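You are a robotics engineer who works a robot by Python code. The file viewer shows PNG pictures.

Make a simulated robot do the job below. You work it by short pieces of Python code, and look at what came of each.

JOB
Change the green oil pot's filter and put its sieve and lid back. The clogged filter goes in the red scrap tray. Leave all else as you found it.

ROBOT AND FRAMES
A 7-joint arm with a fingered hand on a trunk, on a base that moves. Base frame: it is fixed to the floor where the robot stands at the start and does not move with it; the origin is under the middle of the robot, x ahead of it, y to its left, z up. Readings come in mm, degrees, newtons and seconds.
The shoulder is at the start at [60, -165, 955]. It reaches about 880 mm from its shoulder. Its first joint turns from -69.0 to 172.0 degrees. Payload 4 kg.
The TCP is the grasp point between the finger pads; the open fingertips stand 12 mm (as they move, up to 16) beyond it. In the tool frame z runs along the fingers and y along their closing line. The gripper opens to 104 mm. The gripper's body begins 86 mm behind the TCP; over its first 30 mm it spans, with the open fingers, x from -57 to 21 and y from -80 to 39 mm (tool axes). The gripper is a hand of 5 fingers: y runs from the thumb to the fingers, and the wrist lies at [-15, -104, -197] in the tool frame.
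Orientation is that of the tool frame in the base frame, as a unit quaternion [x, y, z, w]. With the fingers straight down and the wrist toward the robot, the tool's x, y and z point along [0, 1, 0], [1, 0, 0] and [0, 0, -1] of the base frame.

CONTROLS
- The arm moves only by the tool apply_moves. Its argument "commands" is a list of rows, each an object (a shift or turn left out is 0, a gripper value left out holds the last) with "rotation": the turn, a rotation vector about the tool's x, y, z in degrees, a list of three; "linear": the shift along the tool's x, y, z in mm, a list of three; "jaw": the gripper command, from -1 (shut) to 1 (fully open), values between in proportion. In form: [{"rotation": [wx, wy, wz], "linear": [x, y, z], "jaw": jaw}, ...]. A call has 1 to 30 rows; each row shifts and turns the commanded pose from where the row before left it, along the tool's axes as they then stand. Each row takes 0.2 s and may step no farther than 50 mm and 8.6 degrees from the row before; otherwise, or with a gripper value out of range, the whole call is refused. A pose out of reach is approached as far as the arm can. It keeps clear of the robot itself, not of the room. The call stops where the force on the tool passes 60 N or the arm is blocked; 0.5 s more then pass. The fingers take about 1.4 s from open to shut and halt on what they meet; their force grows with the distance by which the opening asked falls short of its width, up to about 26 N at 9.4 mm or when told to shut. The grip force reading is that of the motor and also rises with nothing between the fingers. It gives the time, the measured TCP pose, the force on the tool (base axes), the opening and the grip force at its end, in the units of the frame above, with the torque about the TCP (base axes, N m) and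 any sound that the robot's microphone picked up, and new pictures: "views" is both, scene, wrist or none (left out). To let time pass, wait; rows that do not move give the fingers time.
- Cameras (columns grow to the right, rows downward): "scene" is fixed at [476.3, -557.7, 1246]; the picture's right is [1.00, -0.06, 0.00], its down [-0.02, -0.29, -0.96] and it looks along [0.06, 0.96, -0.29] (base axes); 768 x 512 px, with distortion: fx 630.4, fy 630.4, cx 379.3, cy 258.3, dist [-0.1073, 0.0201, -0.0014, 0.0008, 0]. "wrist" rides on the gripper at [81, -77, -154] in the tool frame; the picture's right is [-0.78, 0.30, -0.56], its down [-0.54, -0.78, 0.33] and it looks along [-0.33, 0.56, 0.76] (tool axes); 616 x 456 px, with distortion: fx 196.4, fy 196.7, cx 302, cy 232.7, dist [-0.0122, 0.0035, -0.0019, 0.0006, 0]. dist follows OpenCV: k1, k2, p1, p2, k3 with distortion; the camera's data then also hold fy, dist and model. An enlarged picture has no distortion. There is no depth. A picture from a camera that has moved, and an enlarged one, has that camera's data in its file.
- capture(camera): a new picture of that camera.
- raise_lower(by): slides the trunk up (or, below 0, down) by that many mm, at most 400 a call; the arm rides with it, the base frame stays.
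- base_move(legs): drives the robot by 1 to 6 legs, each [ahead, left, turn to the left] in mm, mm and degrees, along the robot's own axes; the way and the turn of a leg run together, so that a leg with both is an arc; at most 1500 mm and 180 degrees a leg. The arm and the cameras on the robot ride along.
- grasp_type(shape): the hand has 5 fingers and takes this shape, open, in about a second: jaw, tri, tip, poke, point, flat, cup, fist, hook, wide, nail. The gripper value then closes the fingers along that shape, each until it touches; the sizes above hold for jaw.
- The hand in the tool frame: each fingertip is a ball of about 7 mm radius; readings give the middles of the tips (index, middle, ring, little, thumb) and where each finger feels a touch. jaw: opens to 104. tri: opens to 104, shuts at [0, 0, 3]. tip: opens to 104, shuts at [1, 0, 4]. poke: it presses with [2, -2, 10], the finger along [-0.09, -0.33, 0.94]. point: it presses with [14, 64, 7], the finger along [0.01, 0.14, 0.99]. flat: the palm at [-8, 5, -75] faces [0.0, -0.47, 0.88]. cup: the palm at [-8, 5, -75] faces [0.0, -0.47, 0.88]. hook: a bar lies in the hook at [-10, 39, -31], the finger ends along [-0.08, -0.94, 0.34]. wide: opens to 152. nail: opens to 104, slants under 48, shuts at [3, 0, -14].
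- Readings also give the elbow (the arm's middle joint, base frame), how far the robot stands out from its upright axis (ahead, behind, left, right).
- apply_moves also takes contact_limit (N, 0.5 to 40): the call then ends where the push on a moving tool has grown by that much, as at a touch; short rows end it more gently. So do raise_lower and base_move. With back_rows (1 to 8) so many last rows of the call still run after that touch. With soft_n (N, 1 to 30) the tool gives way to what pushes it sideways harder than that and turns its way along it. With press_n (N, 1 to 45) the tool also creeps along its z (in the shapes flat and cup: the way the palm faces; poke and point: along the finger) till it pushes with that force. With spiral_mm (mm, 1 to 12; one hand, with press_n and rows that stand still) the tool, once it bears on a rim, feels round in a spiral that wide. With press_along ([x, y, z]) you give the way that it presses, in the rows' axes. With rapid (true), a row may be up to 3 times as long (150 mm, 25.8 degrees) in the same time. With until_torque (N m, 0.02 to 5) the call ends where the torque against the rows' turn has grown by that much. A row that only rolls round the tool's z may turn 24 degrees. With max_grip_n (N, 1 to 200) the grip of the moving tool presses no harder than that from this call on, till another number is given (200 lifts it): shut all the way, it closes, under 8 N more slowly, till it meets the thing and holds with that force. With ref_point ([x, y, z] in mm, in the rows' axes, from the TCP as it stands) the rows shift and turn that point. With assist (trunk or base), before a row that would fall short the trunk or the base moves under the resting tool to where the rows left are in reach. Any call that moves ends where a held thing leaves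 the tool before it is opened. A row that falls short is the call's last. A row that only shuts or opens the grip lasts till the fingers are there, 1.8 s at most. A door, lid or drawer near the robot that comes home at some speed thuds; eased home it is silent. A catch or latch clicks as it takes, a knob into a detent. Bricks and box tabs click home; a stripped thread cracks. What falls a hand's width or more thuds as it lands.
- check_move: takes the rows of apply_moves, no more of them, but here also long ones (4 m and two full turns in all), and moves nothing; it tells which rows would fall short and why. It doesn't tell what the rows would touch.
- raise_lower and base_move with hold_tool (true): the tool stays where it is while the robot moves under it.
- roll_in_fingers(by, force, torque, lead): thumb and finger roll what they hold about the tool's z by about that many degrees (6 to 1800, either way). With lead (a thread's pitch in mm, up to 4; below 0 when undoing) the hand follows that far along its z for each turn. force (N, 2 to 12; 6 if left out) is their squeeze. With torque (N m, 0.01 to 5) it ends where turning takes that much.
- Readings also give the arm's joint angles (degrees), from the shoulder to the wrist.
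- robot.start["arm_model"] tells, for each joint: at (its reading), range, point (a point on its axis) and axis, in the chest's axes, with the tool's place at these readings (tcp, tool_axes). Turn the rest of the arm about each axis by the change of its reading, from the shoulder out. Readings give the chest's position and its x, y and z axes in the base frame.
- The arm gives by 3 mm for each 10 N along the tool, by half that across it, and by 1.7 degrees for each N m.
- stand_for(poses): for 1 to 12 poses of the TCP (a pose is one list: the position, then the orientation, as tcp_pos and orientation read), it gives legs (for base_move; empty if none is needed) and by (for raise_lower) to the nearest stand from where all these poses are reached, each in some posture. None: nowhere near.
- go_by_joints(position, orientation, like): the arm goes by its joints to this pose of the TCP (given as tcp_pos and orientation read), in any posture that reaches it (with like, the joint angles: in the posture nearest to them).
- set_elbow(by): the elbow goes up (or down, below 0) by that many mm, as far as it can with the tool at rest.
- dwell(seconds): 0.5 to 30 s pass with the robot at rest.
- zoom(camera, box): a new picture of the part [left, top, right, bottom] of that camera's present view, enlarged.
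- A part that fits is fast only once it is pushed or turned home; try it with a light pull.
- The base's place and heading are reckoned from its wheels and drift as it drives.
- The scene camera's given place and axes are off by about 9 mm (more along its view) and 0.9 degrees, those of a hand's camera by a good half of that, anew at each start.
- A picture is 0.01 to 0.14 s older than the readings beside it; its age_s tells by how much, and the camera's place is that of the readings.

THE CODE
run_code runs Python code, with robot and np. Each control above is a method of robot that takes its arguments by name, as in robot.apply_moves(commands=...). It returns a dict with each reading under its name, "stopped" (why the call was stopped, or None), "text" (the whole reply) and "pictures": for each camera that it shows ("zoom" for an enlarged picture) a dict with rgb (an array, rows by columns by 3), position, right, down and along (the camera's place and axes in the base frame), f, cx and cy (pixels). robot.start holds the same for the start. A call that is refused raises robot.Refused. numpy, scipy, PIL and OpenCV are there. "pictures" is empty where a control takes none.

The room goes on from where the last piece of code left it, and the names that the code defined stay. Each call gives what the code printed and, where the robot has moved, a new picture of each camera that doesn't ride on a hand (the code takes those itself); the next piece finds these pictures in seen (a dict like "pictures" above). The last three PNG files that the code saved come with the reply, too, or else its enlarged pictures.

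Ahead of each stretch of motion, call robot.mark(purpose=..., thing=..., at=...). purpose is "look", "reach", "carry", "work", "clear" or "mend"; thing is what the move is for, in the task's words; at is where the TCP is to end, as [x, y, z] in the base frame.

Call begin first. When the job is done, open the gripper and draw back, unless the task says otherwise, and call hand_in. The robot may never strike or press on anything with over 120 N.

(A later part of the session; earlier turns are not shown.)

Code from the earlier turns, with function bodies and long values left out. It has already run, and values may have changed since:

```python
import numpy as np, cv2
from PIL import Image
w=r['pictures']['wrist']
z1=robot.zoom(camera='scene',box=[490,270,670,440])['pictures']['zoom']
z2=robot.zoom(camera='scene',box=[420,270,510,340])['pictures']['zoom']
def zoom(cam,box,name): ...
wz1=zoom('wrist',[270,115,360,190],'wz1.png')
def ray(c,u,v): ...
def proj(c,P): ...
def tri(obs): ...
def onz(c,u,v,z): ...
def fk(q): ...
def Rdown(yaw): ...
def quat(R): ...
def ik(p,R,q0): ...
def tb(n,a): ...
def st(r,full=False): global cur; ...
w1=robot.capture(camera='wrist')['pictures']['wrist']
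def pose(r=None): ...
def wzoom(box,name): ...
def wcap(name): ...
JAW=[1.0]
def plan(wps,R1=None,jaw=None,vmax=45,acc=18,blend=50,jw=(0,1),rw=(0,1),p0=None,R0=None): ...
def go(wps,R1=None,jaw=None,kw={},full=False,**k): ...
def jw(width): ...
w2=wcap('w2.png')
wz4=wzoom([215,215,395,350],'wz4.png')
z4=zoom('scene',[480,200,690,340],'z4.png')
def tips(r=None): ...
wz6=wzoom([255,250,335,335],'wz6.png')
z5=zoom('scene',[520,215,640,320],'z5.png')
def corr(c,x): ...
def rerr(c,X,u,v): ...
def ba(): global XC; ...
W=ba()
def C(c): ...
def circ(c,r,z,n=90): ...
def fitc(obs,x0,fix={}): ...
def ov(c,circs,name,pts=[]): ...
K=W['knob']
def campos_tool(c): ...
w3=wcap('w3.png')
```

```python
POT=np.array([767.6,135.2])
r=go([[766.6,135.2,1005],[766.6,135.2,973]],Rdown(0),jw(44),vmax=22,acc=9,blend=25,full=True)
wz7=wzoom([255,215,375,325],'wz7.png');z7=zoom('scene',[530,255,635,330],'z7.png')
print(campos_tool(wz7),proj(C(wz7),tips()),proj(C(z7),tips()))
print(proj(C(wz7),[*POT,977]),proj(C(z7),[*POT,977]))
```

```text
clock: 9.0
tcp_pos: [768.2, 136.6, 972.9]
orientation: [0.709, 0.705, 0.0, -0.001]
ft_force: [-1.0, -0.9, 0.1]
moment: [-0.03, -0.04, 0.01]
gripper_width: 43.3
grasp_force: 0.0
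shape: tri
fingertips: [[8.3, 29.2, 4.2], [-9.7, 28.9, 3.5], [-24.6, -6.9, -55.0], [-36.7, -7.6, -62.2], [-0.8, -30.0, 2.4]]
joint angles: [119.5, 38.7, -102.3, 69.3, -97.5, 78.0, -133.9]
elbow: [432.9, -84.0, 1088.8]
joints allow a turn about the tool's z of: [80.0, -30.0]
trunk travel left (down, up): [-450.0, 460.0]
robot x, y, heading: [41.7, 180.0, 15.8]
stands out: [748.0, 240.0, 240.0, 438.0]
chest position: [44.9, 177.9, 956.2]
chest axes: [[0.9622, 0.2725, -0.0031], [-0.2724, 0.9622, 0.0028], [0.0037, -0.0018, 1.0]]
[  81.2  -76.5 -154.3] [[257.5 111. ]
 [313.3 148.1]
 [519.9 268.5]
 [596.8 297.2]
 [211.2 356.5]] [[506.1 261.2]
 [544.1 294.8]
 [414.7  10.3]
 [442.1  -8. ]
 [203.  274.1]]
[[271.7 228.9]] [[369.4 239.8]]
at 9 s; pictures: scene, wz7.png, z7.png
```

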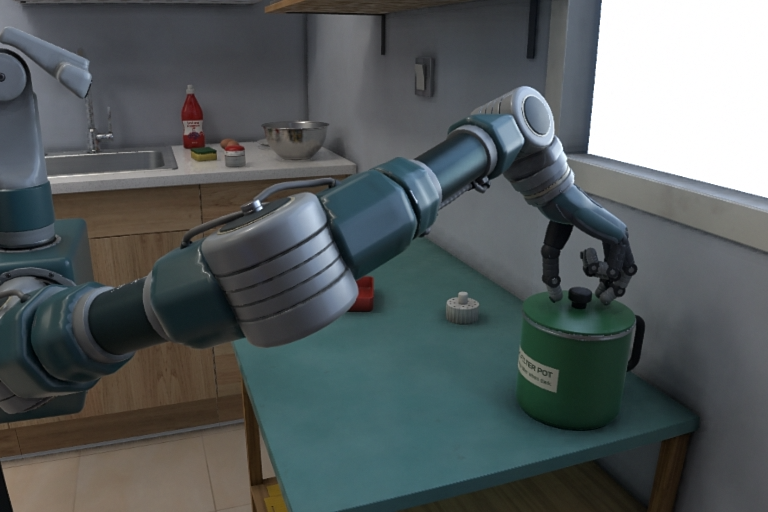

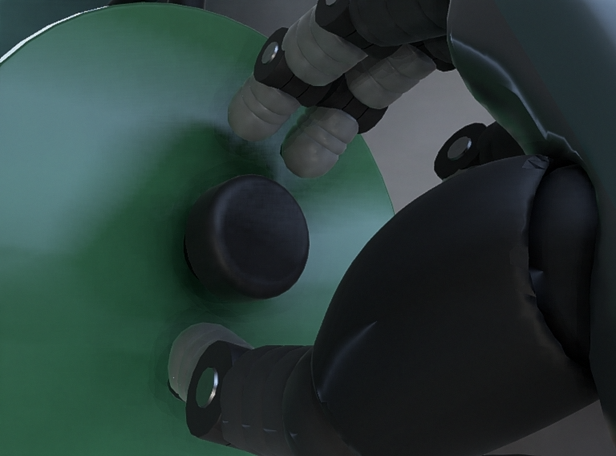

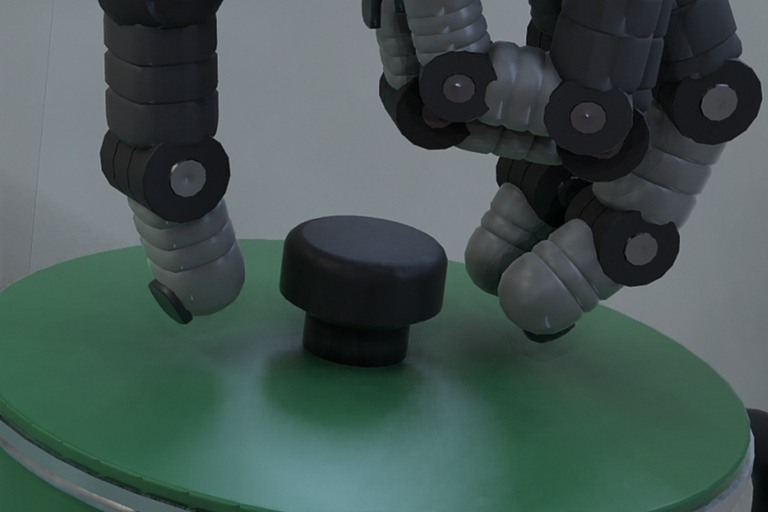

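```python
robot.mark(purpose='reach',thing='lid of the green oil pot',at=[767,136,973])
r=st(robot.apply_moves(commands=[{'jaw':-1}],max_grip_n=14),True);JAW[0]=-1
G_lid=pose()
z8=zoom('scene',[530,255,635,330],'z8.png')
```

```text
clock: 10.8
tcp_pos: [768.4, 136.3, 973.3]
orientation: [0.709, 0.705, 0.0, -0.001]
ft_force: [0.0, 0.7, -0.7]
mean force: [0.48, -0.17, -0.16]
moment: [0.01, -0.05, -0.03]
gripper_width: 19.6
grasp_force: 9.7
shape: tri
fingertips: [[8.5, 14.8, 3.7], [-9.1, 15.4, 4.5], [-25.4, -7.3, -59.7], [-35.8, -7.5, -66.1], [0.5, -19.3, 2.7]]
touch: [[7.1, 9.8, 6.3], [-5.7, 10.8, 4.5], -, -, [-0.5, -14.6, 3.4]]
joint angles: [119.5, 38.7, -102.3, 69.3, -97.5, 78.0, -133.9]
elbow: [432.9, -84.0, 1088.8]
joints allow a turn about the tool's z of: [80.0, -30.0]
trunk travel left (down, up): [-450.0, 460.0]
robot x, y, heading: [41.7, 180.0, 15.8]
stands out: [739.0, 240.0, 240.0, 438.0]
chest position: [44.9, 177.8, 956.2]
chest axes: [[0.9622, 0.2724, -0.0031], [-0.2724, 0.9622, 0.0028], [0.0037, -0.0019, 1.0]]
at 11 s; pictures: scene, z8.png
```

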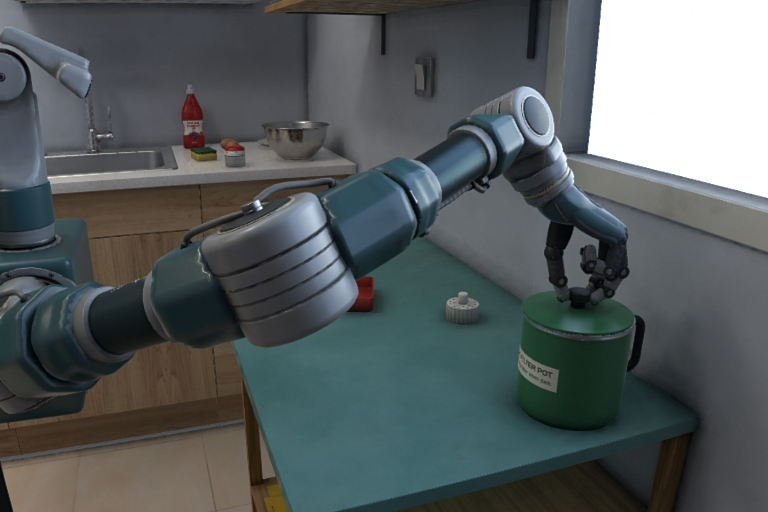

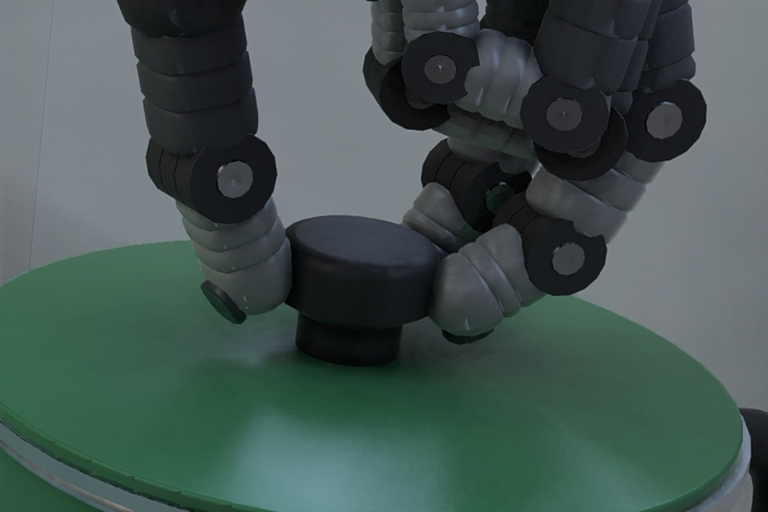

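```python
robot.mark(purpose='carry',thing='lid of the green oil pot',at=[590,95,850])
p,R=pose()
r=go([p+[0,0,50]],vmax=16,acc=5,full=True)
z9=zoom('scene',[500,220,670,370],'z9.png');wz8=wzoom([190,190,370,345],'wz8.png')
```

```text
clock: 12.4
tcp_pos: [769.7, 136.2, 1023.3]
orientation: [0.709, 0.705, 0.0, 0.0]
ft_force: [1.0, -0.3, -2.0]
moment: [0.01, 0.0, 0.03]
gripper_width: 18.1
grasp_force: 14.4
shape: tri
fingertips: [[9.5, 13.7, 3.1], [-9.1, 15.4, 4.5], [-24.9, -4.2, -66.2], [-36.7, -5.8, -71.5], [0.5, -19.3, 2.7]]
touch: [[7.4, 9.8, 4.5], [-6.1, 11.1, 4.9], -, -, [-0.5, -15.4, 2.6]]
joint angles: [122.4, 35.0, -100.4, 61.4, -95.3, 82.0, -139.1]
elbow: [429.9, -67.0, 1106.3]
joints allow a turn about the tool's z of: [70.0, -20.0]
trunk travel left (down, up): [-450.0, 460.0]
robot x, y, heading: [41.7, 180.0, 15.8]
stands out: [740.0, 240.0, 240.0, 417.0]
chest position: [45.0, 178.0, 956.2]
chest axes: [[0.9622, 0.2724, -0.0033], [-0.2724, 0.9622, 0.0027], [0.0039, -0.0017, 1.0]]
at 12 s; pictures: scene, z9.png, wz8.png
```

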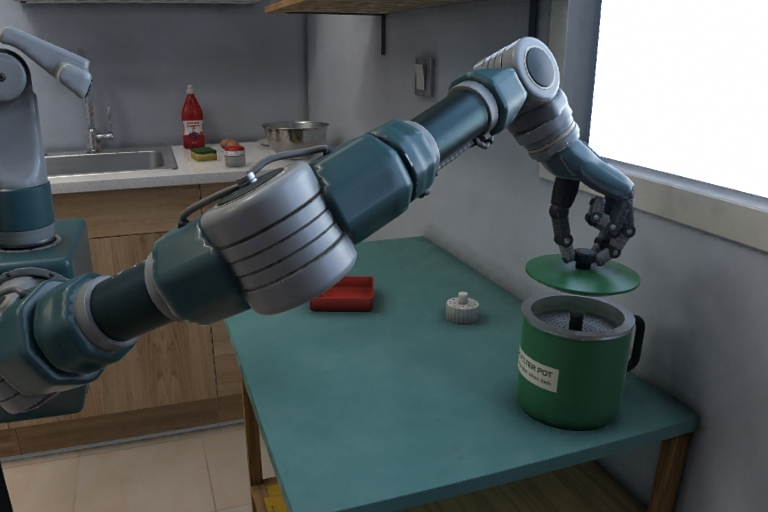

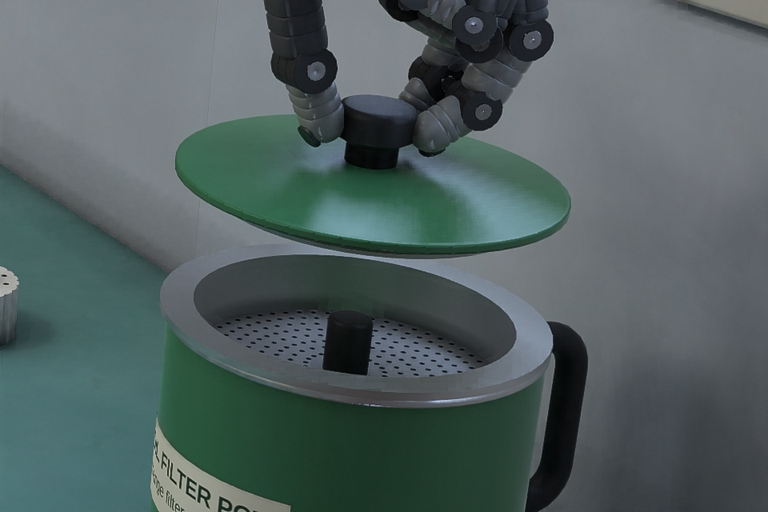

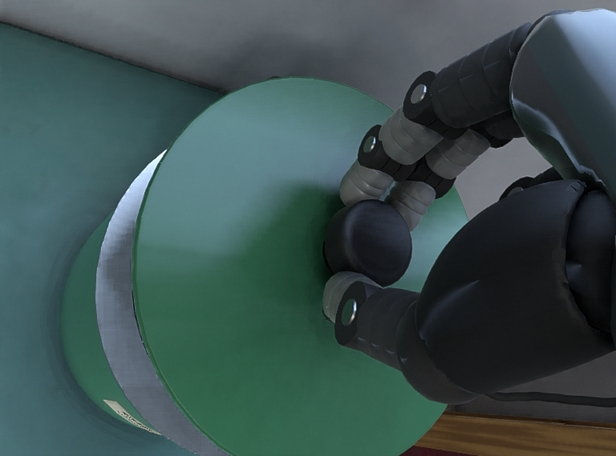

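```python
LIDP=np.array([585,108.])
robot.mark(purpose='carry',thing='lid of the green oil pot',at=[585,108,852])
rows=plan([[*LIDP,1023],[*LIDP,868]],blend=65,vmax=40,acc=14)
print(len(rows),robot.check_move(commands=rows)['text'])
r=go([[*LIDP,1023],[*LIDP,868]],blend=65,vmax=40,acc=14)
z10=zoom('scene',[380,330,520,440],'z10.png')
w4=wcap('w4.png')
```

```text
11 every row is in reach
fingertips at the last pose, as now bent (base frame): [[598.0, 116.0, 864.0], [599.0, 98.0, 864.0], [580.0, 82.0, 934.0], [578.0, 70.0, 939.0], [564.0, 107.0, 865.0]]
{'stopped': None, 'clock': 15.0, 'tcp_pos': [583.6, 108.7, 870.1], 'orientation': [0.709, 0.705, 0.0, 0.0], 'ft_force': [-0.8, 0.2, -1.3], 'moment': [0.02, 0.0, 0.0], 'gripper_width': 18.0, 'grasp_force': 13.9, 'joint angles': [123.4, 62.6, -107.2, 121.9, -106.3, 82.7, -105.0], 'elbow': [367.3, -202.9, 1042.8]}
at 15 s; pictures: scene, z10.png, w4.png
```

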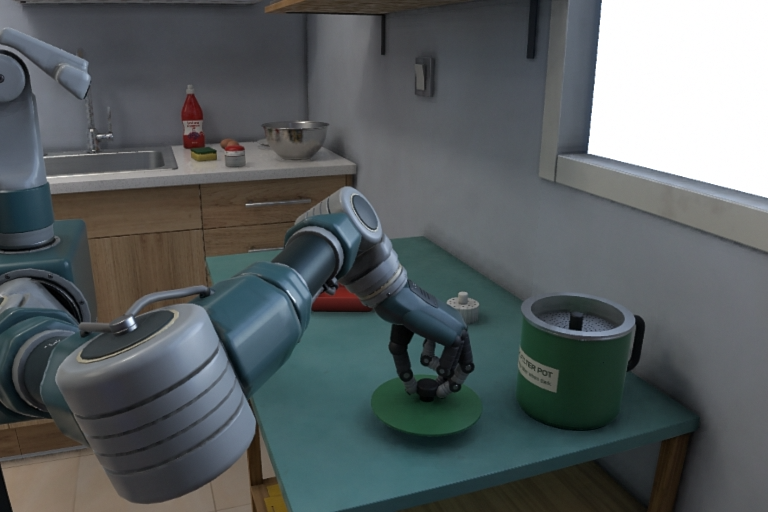

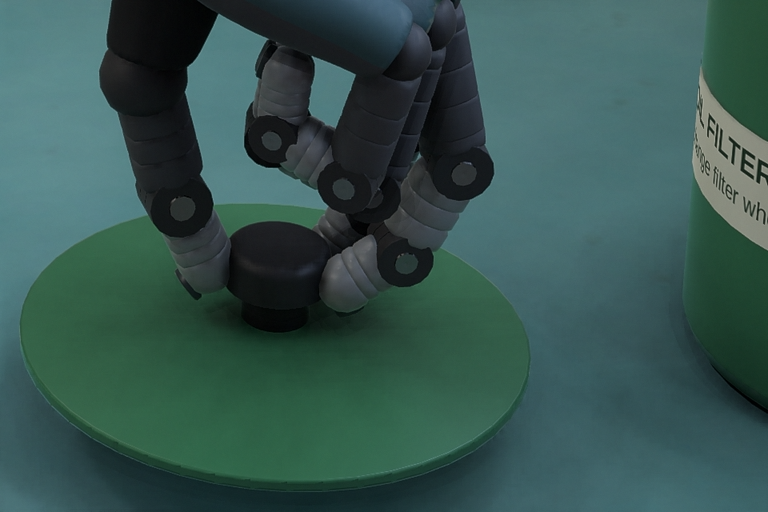

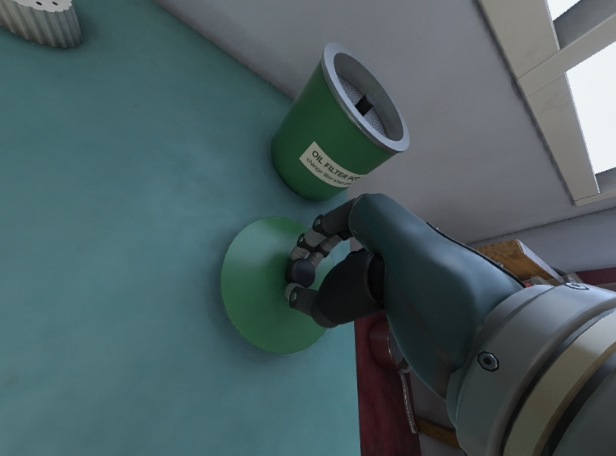

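```python
def down(d,step=4,lim=3,**kw):
    n=int(np.ceil(abs(d)/step));p,R=pose()
    rows=[{'linear':(R.T@np.array([0,0,-d/n])).tolist()} for _ in range(n)]
    return st(robot.apply_moves(commands=rows,contact_limit=lim,**kw))
r=down(26,step=3.3,lim=3)
P_lid=pose()
wz9=wzoom([305,35,425,160],'wz9.png');z11=zoom('scene',[515,280,650,370],'z11.png');z12=zoom('scene',[360,350,500,450],'z12.png')
```

```text
{'stopped': "stopped in row 8: the force on the tool changed by as much as was asked; the commanded pose now lies on the row's line, as far along as the tool got", 'clock': 17.0, 'tcp_pos': [583.5, 106.6, 853.0], 'orientation': [0.709, 0.705, 0.0, 0.0], 'ft_force': [0.0, 0.8, 1.2], 'moment': [-0.04, -0.05, -0.01], 'gripper_width': 18.0, 'grasp_force': 14.2, 'joint angles': [121.4, 63.3, -107.8, 123.1, -108.7, 81.6, -103.8], 'elbow': [366.8, -206.9, 1038.9]}
at 17 s; pictures: scene, wz9.png, z11.png, z12.png
```

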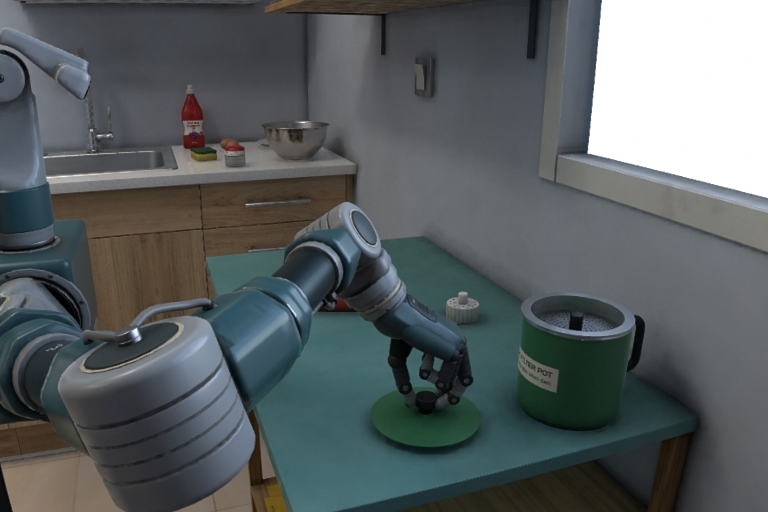

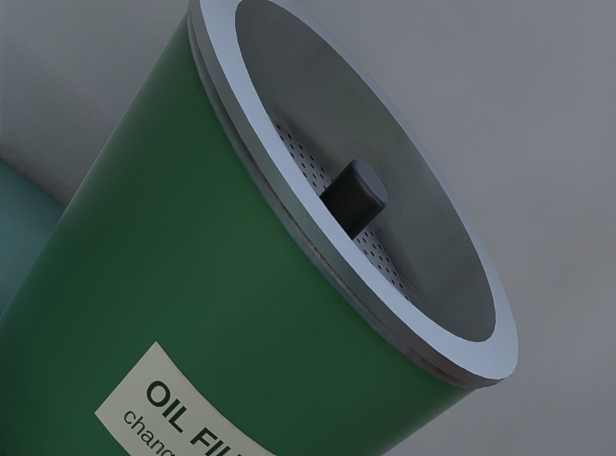

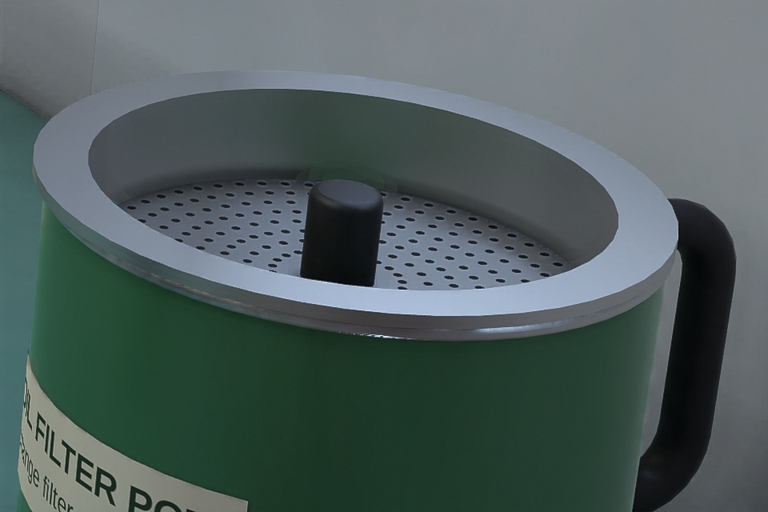

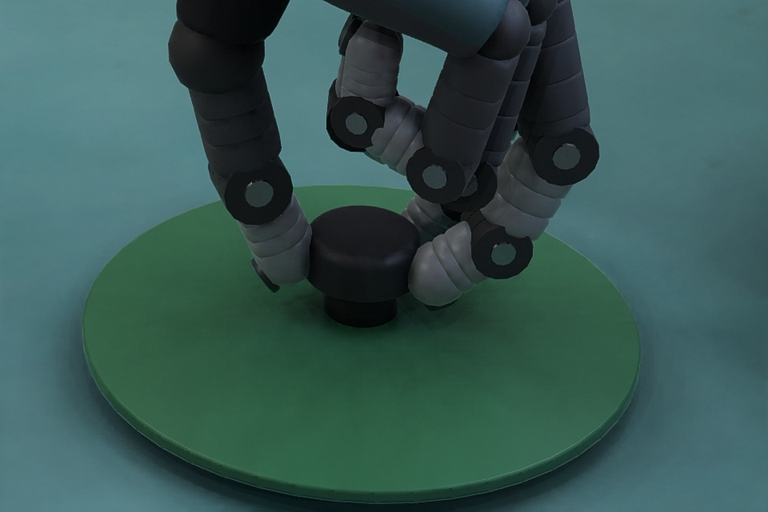

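```python
print('stem top',tri([(C(z11),345,192),(C(wz9),372,183)]))
print('outer',fitc([(z11,[(33,155),(70,104),(150,77),(260,70),(400,85),(520,115),(620,163),(678,230),(640,281),(550,308),(440,315),(300,301),(170,266),(70,212)]),(wz9,[(518,345),(505,377),(470,372),(400,322),(300,196),(240,100),(205,15),(400,110),(480,230)])],[767,135,948,67]))
print('inner',fitc([(z11,[(88,160),(120,115),(200,92),(280,89),(400,103),(520,138),(600,185),(619,220),(580,266),(500,286),(420,290),(280,274),(160,234),(105,194)]),(wz9,[(496,315),(480,342),(430,320),(350,240),(280,140),(236,30),(300,18),(400,130),(470,240)])],[767,135,948,55]))
def zat(c,u,v,xy):
    p,d=ray(C(c),u,v);return (p+d*np.dot(np.array(xy)-p[:2],d[:2])/np.dot(d[:2],d[:2]))[2]
print(zat(z11,345,192,POT))
print('floor',fitc([(z11,[(122,207),(160,189),(220,180),(290,179),(400,194),(480,216),(540,241),(573,264)])],[767.5,135,925,50],fix={0:767.5,1:135}))
print('stem w',76/z11['f']*np.linalg.norm(np.r_[POT,935]-C(z11)['position'])*0.93)
```

```text
stem top (array([766.6, 137.2, 945.8]), [0.7, 0.7])
outer (array([766.7, 135.9, 948.7,  67.6]), array([1.3, 0.4, 0.1, 0.4, 1.2, 1.4, 1.7, 0.3, 1. , 1. , 1.1, 1.1, 1.1,
       1. , 0. , 2.2, 1.7, 0.3, 1.4, 0.4, 0.9, 1.3, 1.9]))
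inner (array([766.8, 136.5, 948.5,  56.1]), array([0.7, 0. , 0.3, 0.8, 1.4, 1.6, 1. , 0.1, 0.9, 0.9, 1. , 1.2, 1.3,
       0.9, 0.6, 2.1, 1.6, 0.9, 0.3, 0.7, 1.9, 0. , 0.5]))
945.6245465721805
floor (array([767.5, 135. , 925.2,  55.6]), array([0.2, 0.8, 0.4, 0.1, 0.4, 0.4, 0.2, 0.5]))
stem w 16.62070934386656
at 17 s; pictures: none, as the robot has not moved
```

```python
robot.mark(purpose='clear',thing='lid of the green oil pot',at=[584,107,880])
r=st(robot.apply_moves(commands=[{'jaw':jw(42)}]));JAW[0]=jw(42)
p,R=pose()
robot.mark(purpose='reach',thing='sieve',at=[765.5,136,941])
r=go([[p[0],p[1],1000],[765.5,136,1000],[765.5,136,964]],Rdown(0),jw(33),blend=[70,36],vmax=38,acc=11,jw=(.3,.9),full=True)
wz10=wzoom([235,200,365,325],'wz10.png');z13=zoom('scene',[515,260,650,350],'z13.png');z14=zoom('scene',[360,360,500,460],'z14.png')
print(campos_tool(wz10),proj(C(wz10),tips()),proj(C(z13),tips()))
```

```text
{'stopped': None, 'clock': 18.7, 'tcp_pos': [583.3, 106.5, 853.0], 'orientation': [0.709, 0.705, 0.0, -0.001], 'ft_force': [-0.9, 0.1, 0.6], 'moment': [-0.02, -0.01, -0.02], 'gripper_width': 41.1, 'grasp_force': 0.1, 'joint angles': [121.4, 63.3, -107.8, 123.1, -108.6, 81.6, -103.8], 'elbow': [366.8, -206.9, 1038.9]}
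clock: 21.5
tcp_pos: [766.9, 137.4, 964.1]
orientation: [0.706, 0.708, -0.003, 0.0]
ft_force: [-0.7, 0.5, 0.4]
moment: [-0.01, 0.02, 0.0]
gripper_width: 33.8
grasp_force: 0.1
shape: tri
fingertips: [[9.6, 24.5, 3.9], [-8.6, 24.4, 4.5], [-25.1, -7.4, -55.6], [-36.2, -7.7, -62.1], [0.0, -24.9, 3.3]]
joint angles: [118.6, 39.3, -102.0, 70.7, -98.2, 77.7, -133.4]
elbow: [436.9, -89.8, 1084.4]
joints allow a turn about the tool's z of: [80.0, -30.0]
trunk travel left (down, up): [-449.0, 461.0]
robot x, y, heading: [41.7, 180.0, 15.8]
stands out: [744.0, 240.0, 240.0, 440.0]
chest position: [44.8, 176.5, 955.2]
chest axes: [[0.9622, 0.2724, -0.003], [-0.2724, 0.9622, 0.0028], [0.0037, -0.0019, 1.0]]
[  81.6  -78.1 -153.4] [[315.4 157.7]
 [363.1 191.7]
 [558.8 286.7]
 [620.7 308.4]
 [285.6 340.4]] [[446.2 222.2]
 [477.6 255.7]
 [394.6  20.3]
 [417.    7.4]
 [244.2 238.5]]
at 22 s; pictures: scene, wz10.png, z13.png, z14.png
```

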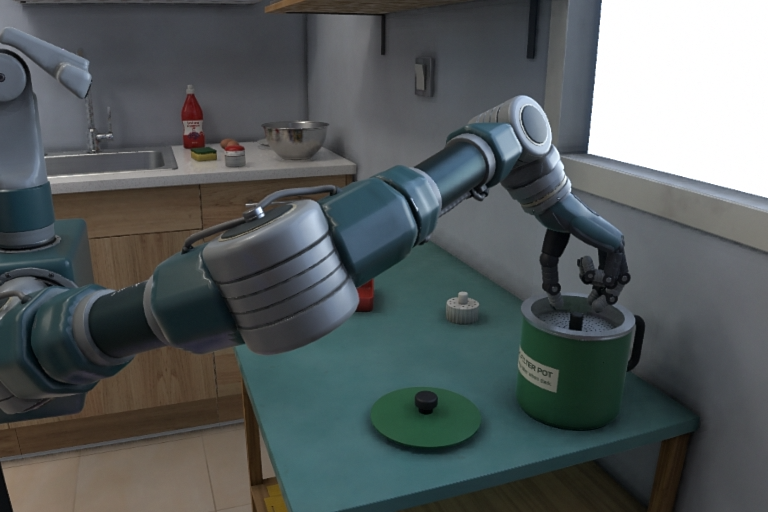

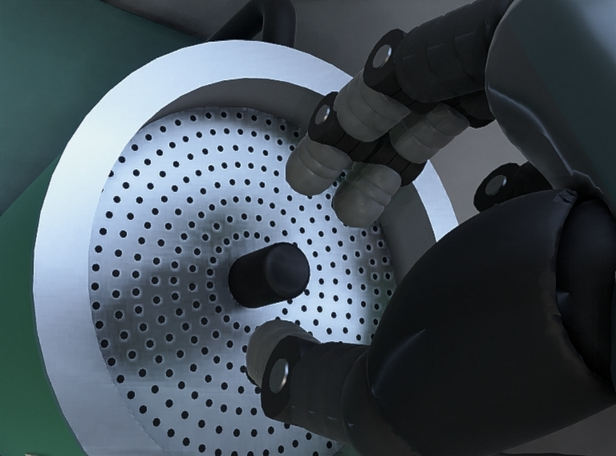

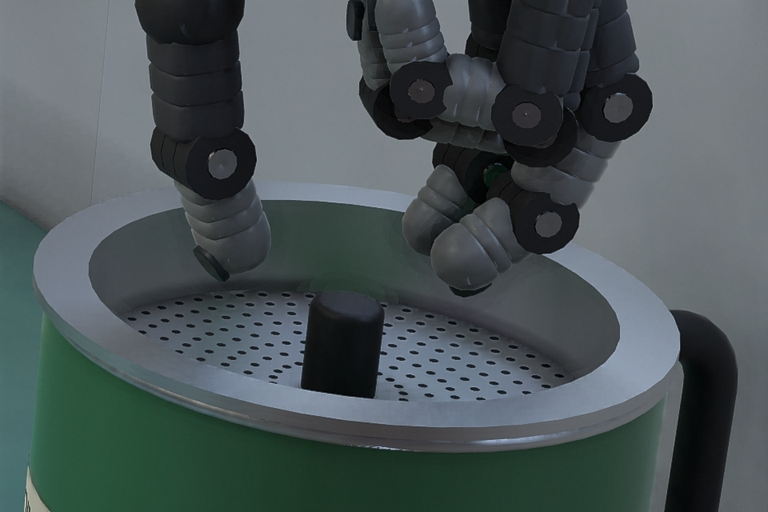

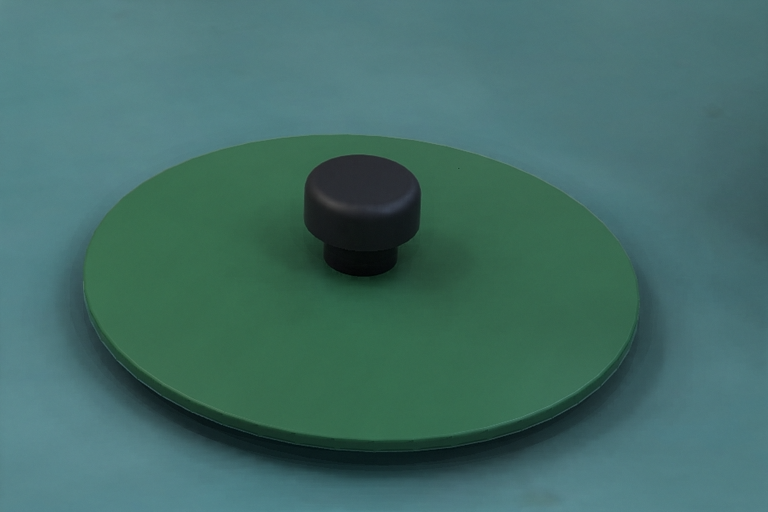

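```python
def rel(zs,zw,I,M,T,O):
    o=[tri([(C(zs),*a[:2]),(C(zw),*a[2:])]) for a in (I,M,T,O)]
    for n,x in zip('IMTO',o):print(n,x)
    off=np.mean([o[0][0],o[1][0],o[2][0]],0)-tips()[[0,1,4]].mean(0)
    print('tips seen - read',off,' object in reading frame',o[3][0]-off,' tcp',pose()[0]);return o[3][0]-off
O=rel(z13,wz10,(433,226,311,168),(465,256,357,202),(237,240,277,352),(346,302,289,268))
```

```text
I (array([788.3, 146.8, 959.3]), [0.0, 0.0])
M (array([788.2, 129.2, 959.1]), [0.5, 0.5])
T (array([739.7, 137.7, 960.1]), [0.9, 0.9])
O (array([765.7, 135.8, 945.8]), [0.3, 0.3])
tips seen - read [-2.8  0.2 -0.7]  object in reading frame [768.5 135.7 946.5]  tcp [766.9 137.4 964.1]
at 22 s; pictures: none, as the robot has not moved
```

```python
r=go([[767.8,135.6,942]],vmax=10,acc=5)
z15=zoom('scene',[515,260,650,350],'z15.png');wz11=wzoom([235,200,365,325],'wz11.png')
print(campos_tool(wz11))
```

```text
{'stopped': None, 'clock': 22.6, 'tcp_pos': [766.4, 135.6, 942.0], 'orientation': [0.705, 0.709, -0.003, 0.0], 'ft_force': [0.1, -0.9, 0.2], 'moment': [0.01, 0.0, -0.05], 'gripper_width': 33.8, 'grasp_force': 0.0, 'joint angles': [117.0, 40.6, -102.6, 73.2, -99.5, 76.0, -131.7], 'elbow': [434.4, -95.3, 1074.4]}
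[  82.3  -76.1 -154.5]
at 23 s; pictures: scene, z15.png, wz11.png
```

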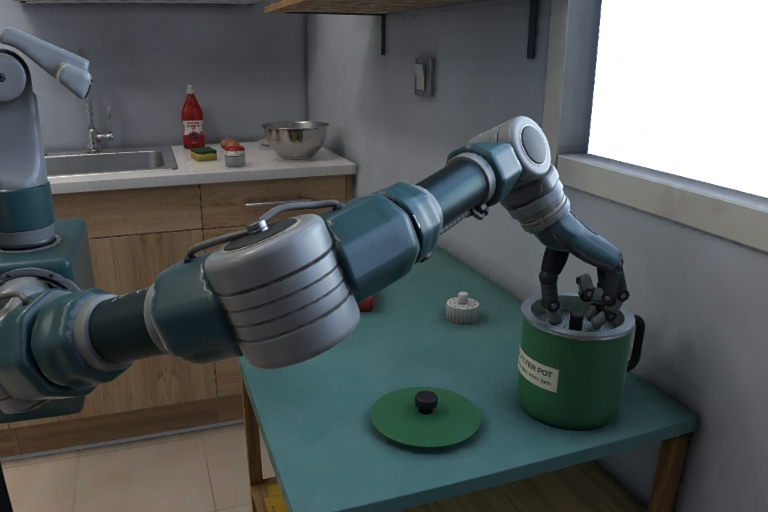

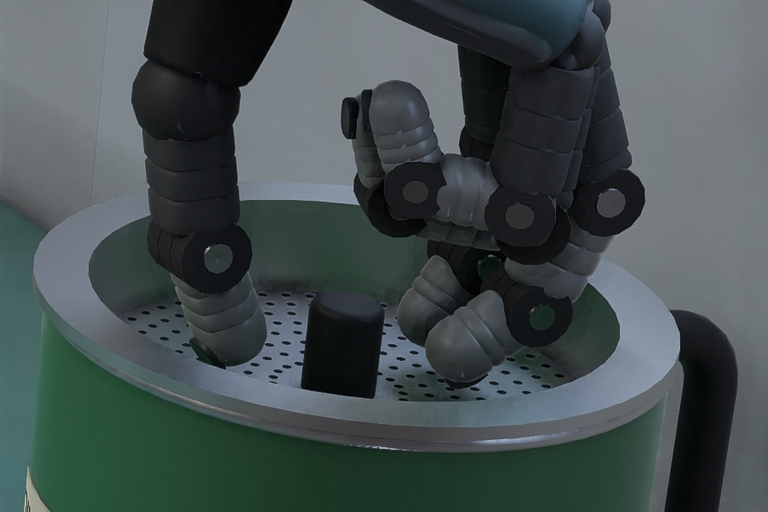

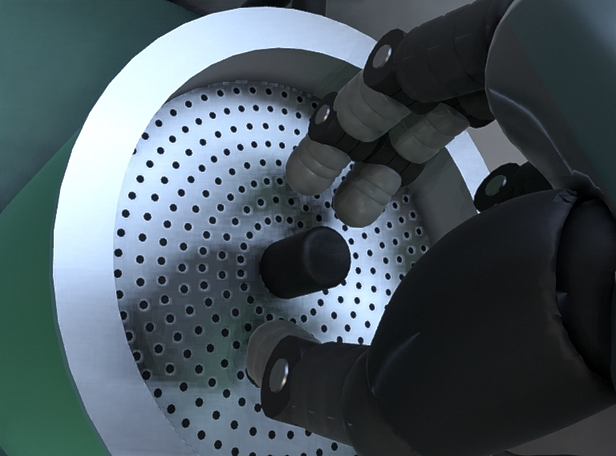

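```python
r=st(robot.apply_moves(commands=[{'jaw':-1},{'jaw':-1}],max_grip_n=12),True);JAW[0]=-1
G_sieve=pose()
z16=zoom('scene',[515,260,650,350],'z16.png');wz12=wzoom([235,200,365,325],'wz12.png')
```

```text
clock: 24.4
tcp_pos: [766.4, 135.6, 941.7]
orientation: [0.705, 0.709, -0.003, 0.001]
ft_force: [-0.4, -0.6, 0.0]
mean force: [0.53, -0.07, 0.15]
moment: [-0.04, -0.01, 0.01]
gripper_width: 9.4
grasp_force: 8.0
shape: tri
fingertips: [[8.7, 9.4, 4.1], [-8.9, 10.1, 3.9], [-24.7, -6.8, -59.1], [-35.9, -8.6, -65.0], [-0.2, -13.0, 2.2]]
touch: [[5.0, 5.5, 4.1], [-6.3, 6.7, 3.9], -, -, [0.0, -7.7, 1.8]]
joint angles: [117.0, 40.7, -102.6, 73.2, -99.6, 76.0, -131.7]
elbow: [434.4, -95.3, 1074.4]
joints allow a turn about the tool's z of: [80.0, -30.0]
trunk travel left (down, up): [-449.0, 461.0]
robot x, y, heading: [41.7, 180.0, 15.8]
stands out: [734.0, 240.0, 240.0, 447.0]
chest position: [44.9, 176.6, 955.1]
chest axes: [[0.9622, 0.2725, -0.0032], [-0.2725, 0.9622, 0.0028], [0.0038, -0.0019, 1.0]]
at 24 s; pictures: scene, z16.png, wz12.png
```

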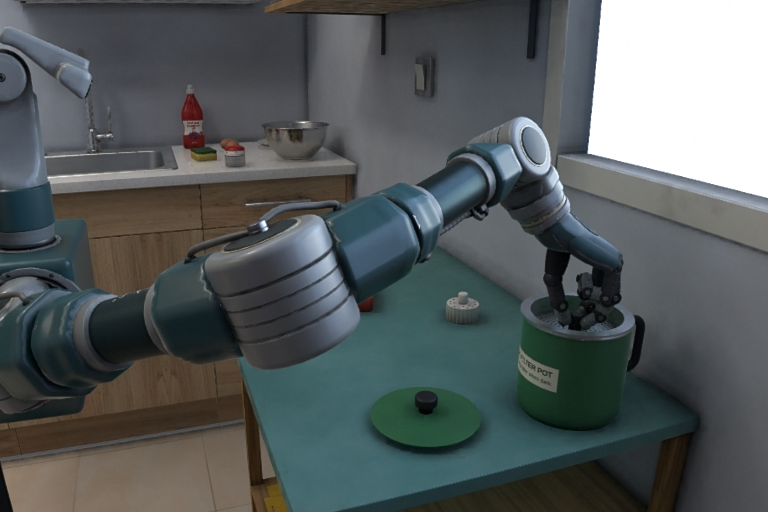

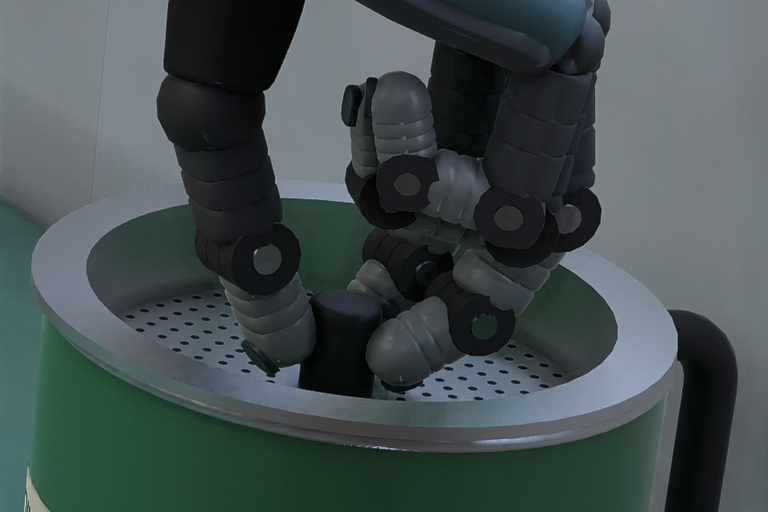

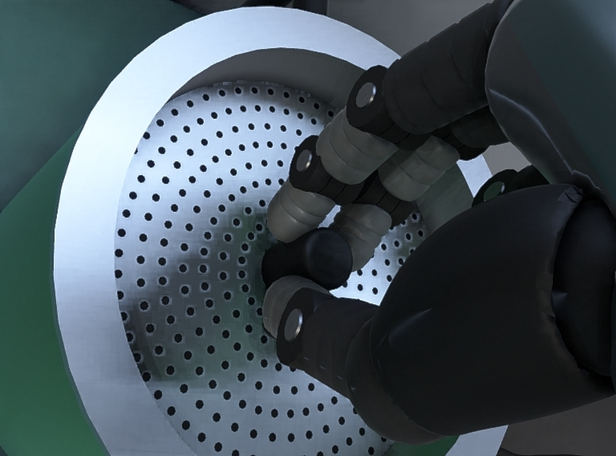

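```python
SVP=np.array([575,275.])
robot.mark(purpose='carry',thing='sieve',at=[575,275,840])
p,R=pose()
r=go([p+[0,0,58]],vmax=16,acc=5,full=True)
z17=zoom('scene',[500,230,670,370],'z17.png');wz13=wzoom([190,190,370,345],'wz13.png')
```

```text
clock: 26.2
tcp_pos: [765.9, 135.9, 999.0]
orientation: [0.705, 0.709, -0.003, 0.0]
ft_force: [-0.5, -0.5, -0.9]
moment: [0.0, 0.01, -0.01]
gripper_width: 9.3
grasp_force: 12.2
shape: tri
fingertips: [[7.8, 8.8, 4.1], [-9.5, 10.0, 2.8], [-25.0, -5.1, -64.9], [-37.5, -6.6, -71.1], [-0.2, -13.0, 2.2]]
touch: [[4.8, 4.9, 4.6], [-5.8, 6.5, 2.8], -, -, [-0.8, -7.5, 1.7]]
joint angles: [120.7, 37.1, -100.3, 65.9, -96.8, 80.8, -136.9]
elbow: [432.3, -80.1, 1095.1]
joints allow a turn about the tool's z of: [70.0, -20.0]
trunk travel left (down, up): [-449.0, 461.0]
robot x, y, heading: [41.7, 180.0, 15.8]
stands out: [734.0, 240.0, 240.0, 428.0]
chest position: [44.8, 176.6, 955.1]
chest axes: [[0.9622, 0.2725, -0.0031], [-0.2725, 0.9622, 0.0027], [0.0037, -0.0018, 1.0]]
at 26 s; pictures: scene, z17.png, wz13.png
```

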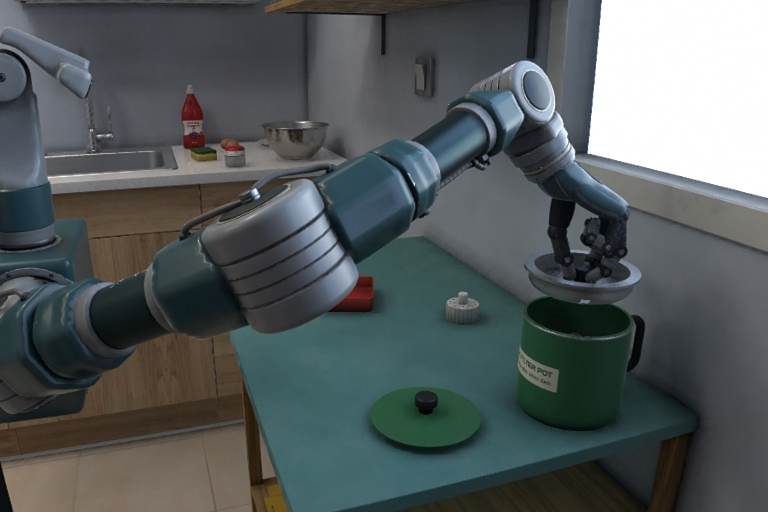

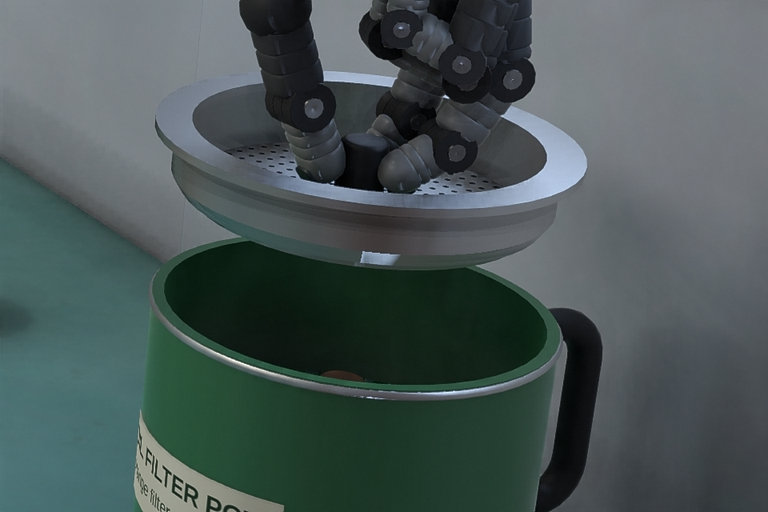

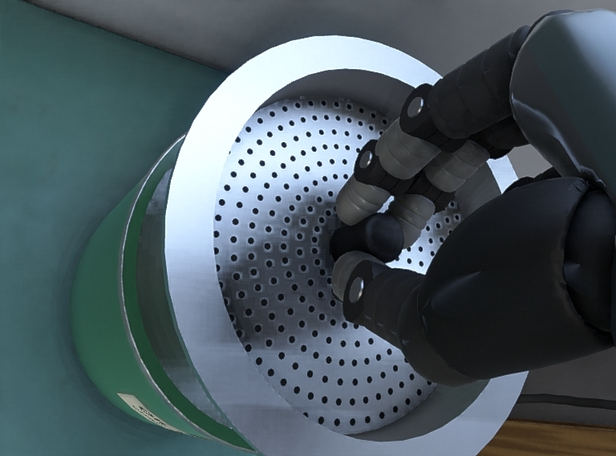

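```python
z18=zoom('scene',[545,270,625,345],'z18.png')
SVP=np.array([580,278.])
robot.mark(purpose='carry',thing='sieve',at=[580,278,840])
r=go([[*SVP,999],[*SVP,853]],blend=70,vmax=40,acc=13)
r=down(20,step=3.3,lim=2.5)
P_sieve=pose()
z19=zoom('scene',[350,290,500,400],'z19.png');w5=wcap('w5.png')
```

```text
{'stopped': None, 'clock': 28.9, 'tcp_pos': [581.5, 277.2, 852.8], 'orientation': [0.705, 0.709, -0.003, 0.0], 'ft_force': [0.2, -0.5, -0.5], 'moment': [0.0, 0.02, 0.02], 'gripper_width': 9.3, 'grasp_force': 12.3, 'joint angles': [118.0, 32.8, -106.5, 109.9, -105.4, 82.4, -87.1], 'elbow': [444.9, -52.8, 1087.6]}
{'stopped': "stopped in row 7: the force on the tool changed by as much as was asked; the commanded pose now lies on the row's line, as far along as the tool got", 'clock': 30.8, 'tcp_pos': [582.4, 278.1, 839.1], 'orientation': [0.706, 0.708, -0.003, 0.001], 'ft_force': [0.3, 0.0, -0.3], 'moment': [-0.02, -0.07, -0.01], 'gripper_width': 9.5, 'grasp_force': 12.0, 'joint angles': [116.6, 32.6, -107.2, 110.3, -107.1, 81.8, -85.8], 'elbow': [446.6, -53.2, 1081.5]}
at 31 s; pictures: scene, z18.png, z19.png, w5.png
```

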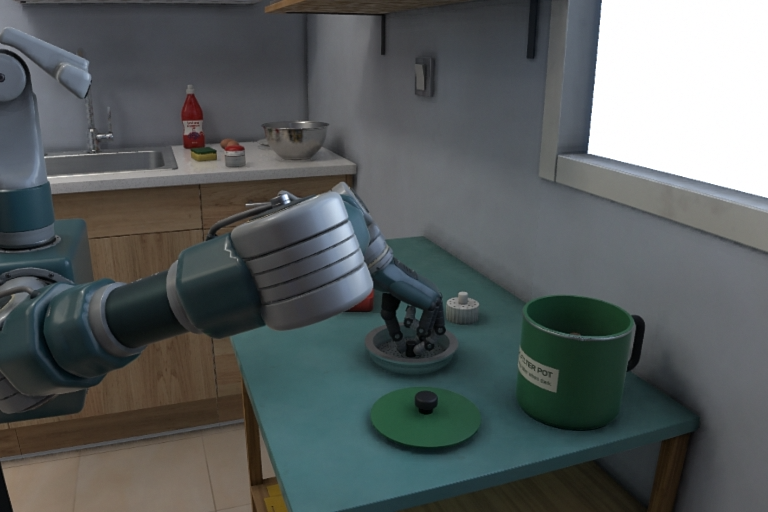

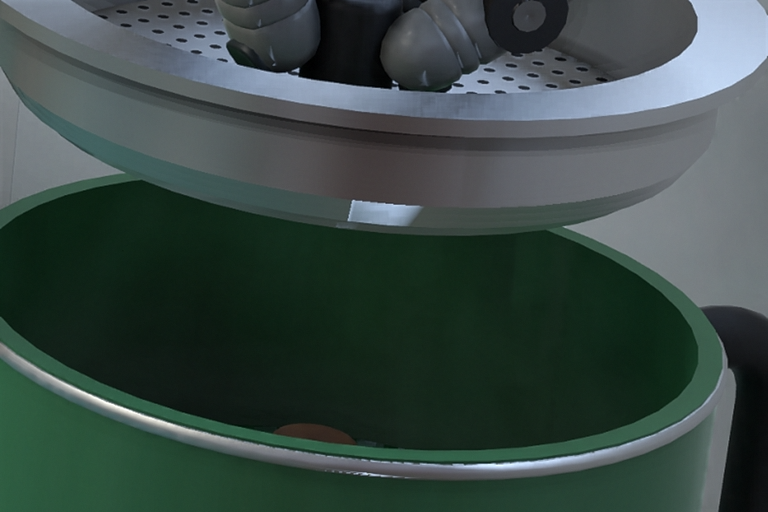

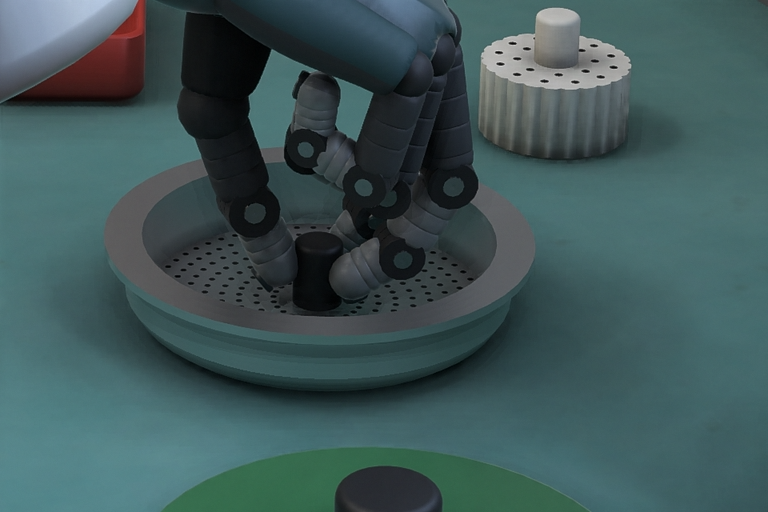

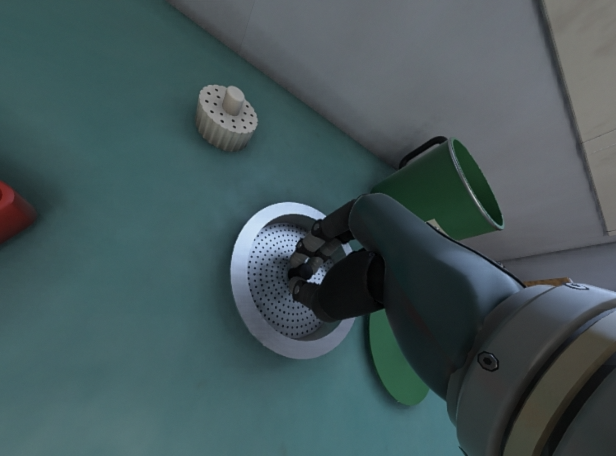

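```python
wz14=wzoom([180,75,280,160],'wz14.png')
POT=np.array([766.7,135.8])
print('old stem top z',zat(z18,314,437,POT), onz(C(z18),314,437,915))
print('pot rim in',fitc([(z18,[(0,240),(60,200),(140,180),(560,232),(640,275),(698,345),(660,410),(560,447),(450,450),(300,438),(150,402),(50,355)])],[766.7,135.8,945,61],fix={2:945.5}))
```

```text
old stem top z 918.0103794361808 [769.6 141.9 915. ]
pot rim in (array([767.3, 133.9, 945.5,  61.9]), array([0.4, 0.1, 0.4, 0.6, 0.1, 0.3, 0.2, 0.8, 0.2, 0.1, 0.2, 0.2]))
at 31 s; pictures: wz14.png
```

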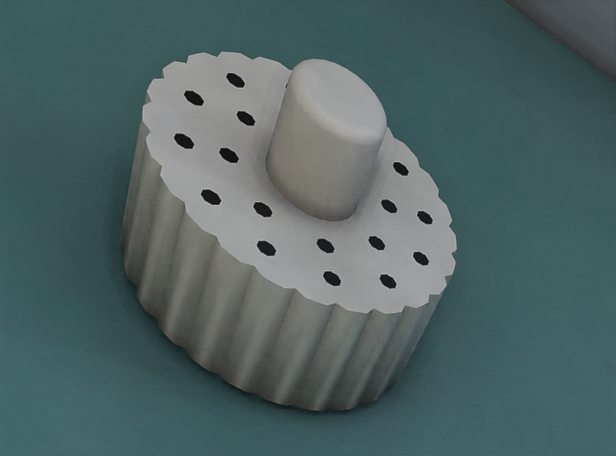

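```python
def toolpt(c,u,v,xt,pz):
    p,R=pz;o,d=ray(C(c),u,v);o=R.T@(o-p);d=R.T@d;return o+d*(xt-o[0])/d[0]
pz=(np.array([764.9,135.6,941.5]),wz11['tcp'][1])
print('open 34')
for n,c,u,v,xt in [('mid PIP',z15,608,201,-17),('mid DIP',z15,541,318,-17),('idx PIP',wz11,381,55,17),('idx DIP',wz11,322,118,17),('lit PIP',z15,519,215,-50),('lit DIP',z15,415,190,-46),('thumb IP',z15,216,258,-9),('thumb IP',wz11,279,375,9),('thumb MCP',z15,185,100,0)]:
    print(n,toolpt(c,u,v,xt,pz))
print('shut on stem')
for n,c,u,v,xt in [('mid PIP',z16,570,218,-17),('mid DIP',z16,484,327,-17),('idx PIP',wz12,366,94,17),('idx DIP',wz12,303,160,17),('lit PIP',z16,512,218,-50),('thumb IP',z16,265,258,-9)]:
    print(n,toolpt(c,u,v,xt,pz))
print(tri([(C(z2),368,168),(C(wz14),338,97)]),tri([(C(z19),557,15),(C(wz14),338,97)]))
print('fresh top',fitc([(z2,[(247,237),(290,204),(420,208),(465,224),(484,248),(440,280),(375,287),(300,276),(262,258)]),(wz14,[(143,118),(165,67),(225,52),(420,178),(456,240),(432,295),(365,311),(280,288),(185,205)])],[679,413,848,27]))
print('fresh bot',fitc([(z2,[(244,350),(290,384),(370,397),(440,388),(475,365)]),(wz14,[(123,262),(165,335),(240,390),(320,411),(385,392)])],[679,413,821,27]))
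```

```text
open 34
mid PIP [-17.   48.9 -34.6]
mid DIP [-17.   37.6  -7.5]
idx PIP [ 17.   44.7 -29.1]
idx DIP [17.  32.8 -8.5]
lit PIP [-50.   14.1 -44.9]
lit DIP [-46.   -6.6 -49.1]
thumb IP [ -9.  -32.9 -19.3]
thumb IP [  9.  -34.8 -16.8]
thumb MCP [  0.  -40.  -52.6]
shut on stem
mid PIP [-17.   41.  -30.8]
mid DIP [-17.   25.2  -5.5]
idx PIP [ 17.   31.8 -28. ]
idx DIP [17.  19.4 -6.5]
lit PIP [-50.   12.7 -44.3]
thumb IP [ -9.  -22.  -19.1]
(array([680.4, 416.7, 865.7]), [0.9, 0.9]) (array([680.3, 416.7, 865.5]), [1.0, 1.0])
fresh top (array([681.4, 417. , 847.3,  27.1]), array([1.4, 0.3, 1.4, 1.2, 1. , 0.3, 0.8, 1.1, 1.3, 0.5, 0.9, 1.3, 0.6,
       1.5, 0.3, 1. , 0.5, 1.8]))
fresh bot (array([681. , 416.5, 819.9,  26.6]), array([1.4, 0.9, 0.5, 0.1, 0.2, 0.2, 0.7, 0.8, 0.7, 0.2]))
at 31 s; pictures: none, as the robot has not moved
```

```python
robot.mark(purpose='clear',thing='sieve',at=[582,278,880])
r=st(robot.apply_moves(commands=[{'jaw':jw(31)}]));JAW[0]=jw(31)
p,R=pose()
robot.mark(purpose='reach',thing='clogged filter',at=[767,135.5,915])
r=go([[p[0],p[1],992],[767,135.5,992],[767,135.5,942]],Rdown(0),blend=[75,40],vmax=38,acc=11,full=True)
wz15=wzoom([215,200,365,335],'wz15.png');z20=zoom('scene',[515,260,650,350],'z20.png');z21=zoom('scene',[350,290,500,400],'z21.png')
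print(campos_tool(wz15))
```

```text
{'stopped': None, 'clock': 32.5, 'tcp_pos': [582.4, 278.2, 839.2], 'orientation': [0.705, 0.709, -0.003, 0.0], 'ft_force': [-0.4, -0.2, -0.1], 'moment': [-0.02, 0.02, 0.02], 'gripper_width': 31.4, 'grasp_force': 0.1, 'joint angles': [116.6, 32.6, -107.2, 110.3, -107.1, 81.8, -85.9], 'elbow': [446.6, -53.2, 1081.5]}
clock: 35.7
tcp_pos: [764.6, 135.3, 941.8]
orientation: [0.708, 0.706, 0.0, 0.001]
ft_force: [0.3, 0.3, 0.0]
moment: [0.0, -0.01, 0.03]
gripper_width: 31.5
grasp_force: 0.2
shape: tri
fingertips: [[9.4, 22.0, 3.9], [-8.3, 22.7, 3.8], [-25.4, -7.5, -55.5], [-36.2, -7.8, -61.7], [-0.1, -23.5, 3.5]]
joint angles: [117.5, 41.2, -103.4, 74.5, -99.7, 75.6, -130.5]
elbow: [431.9, -97.5, 1075.4]
joints allow a turn about the tool's z of: [80.0, -30.0]
trunk travel left (down, up): [-450.0, 460.0]
robot x, y, heading: [41.7, 180.0, 15.8]
stands out: [741.0, 240.0, 240.0, 450.0]
chest position: [45.8, 177.5, 956.8]
chest axes: [[0.9622, 0.2725, -0.003], [-0.2725, 0.9622, 0.0029], [0.0037, -0.002, 1.0]]
[  81.5  -76.2 -155.2]
at 36 s; pictures: scene, wz15.png, z20.png, z21.png
```

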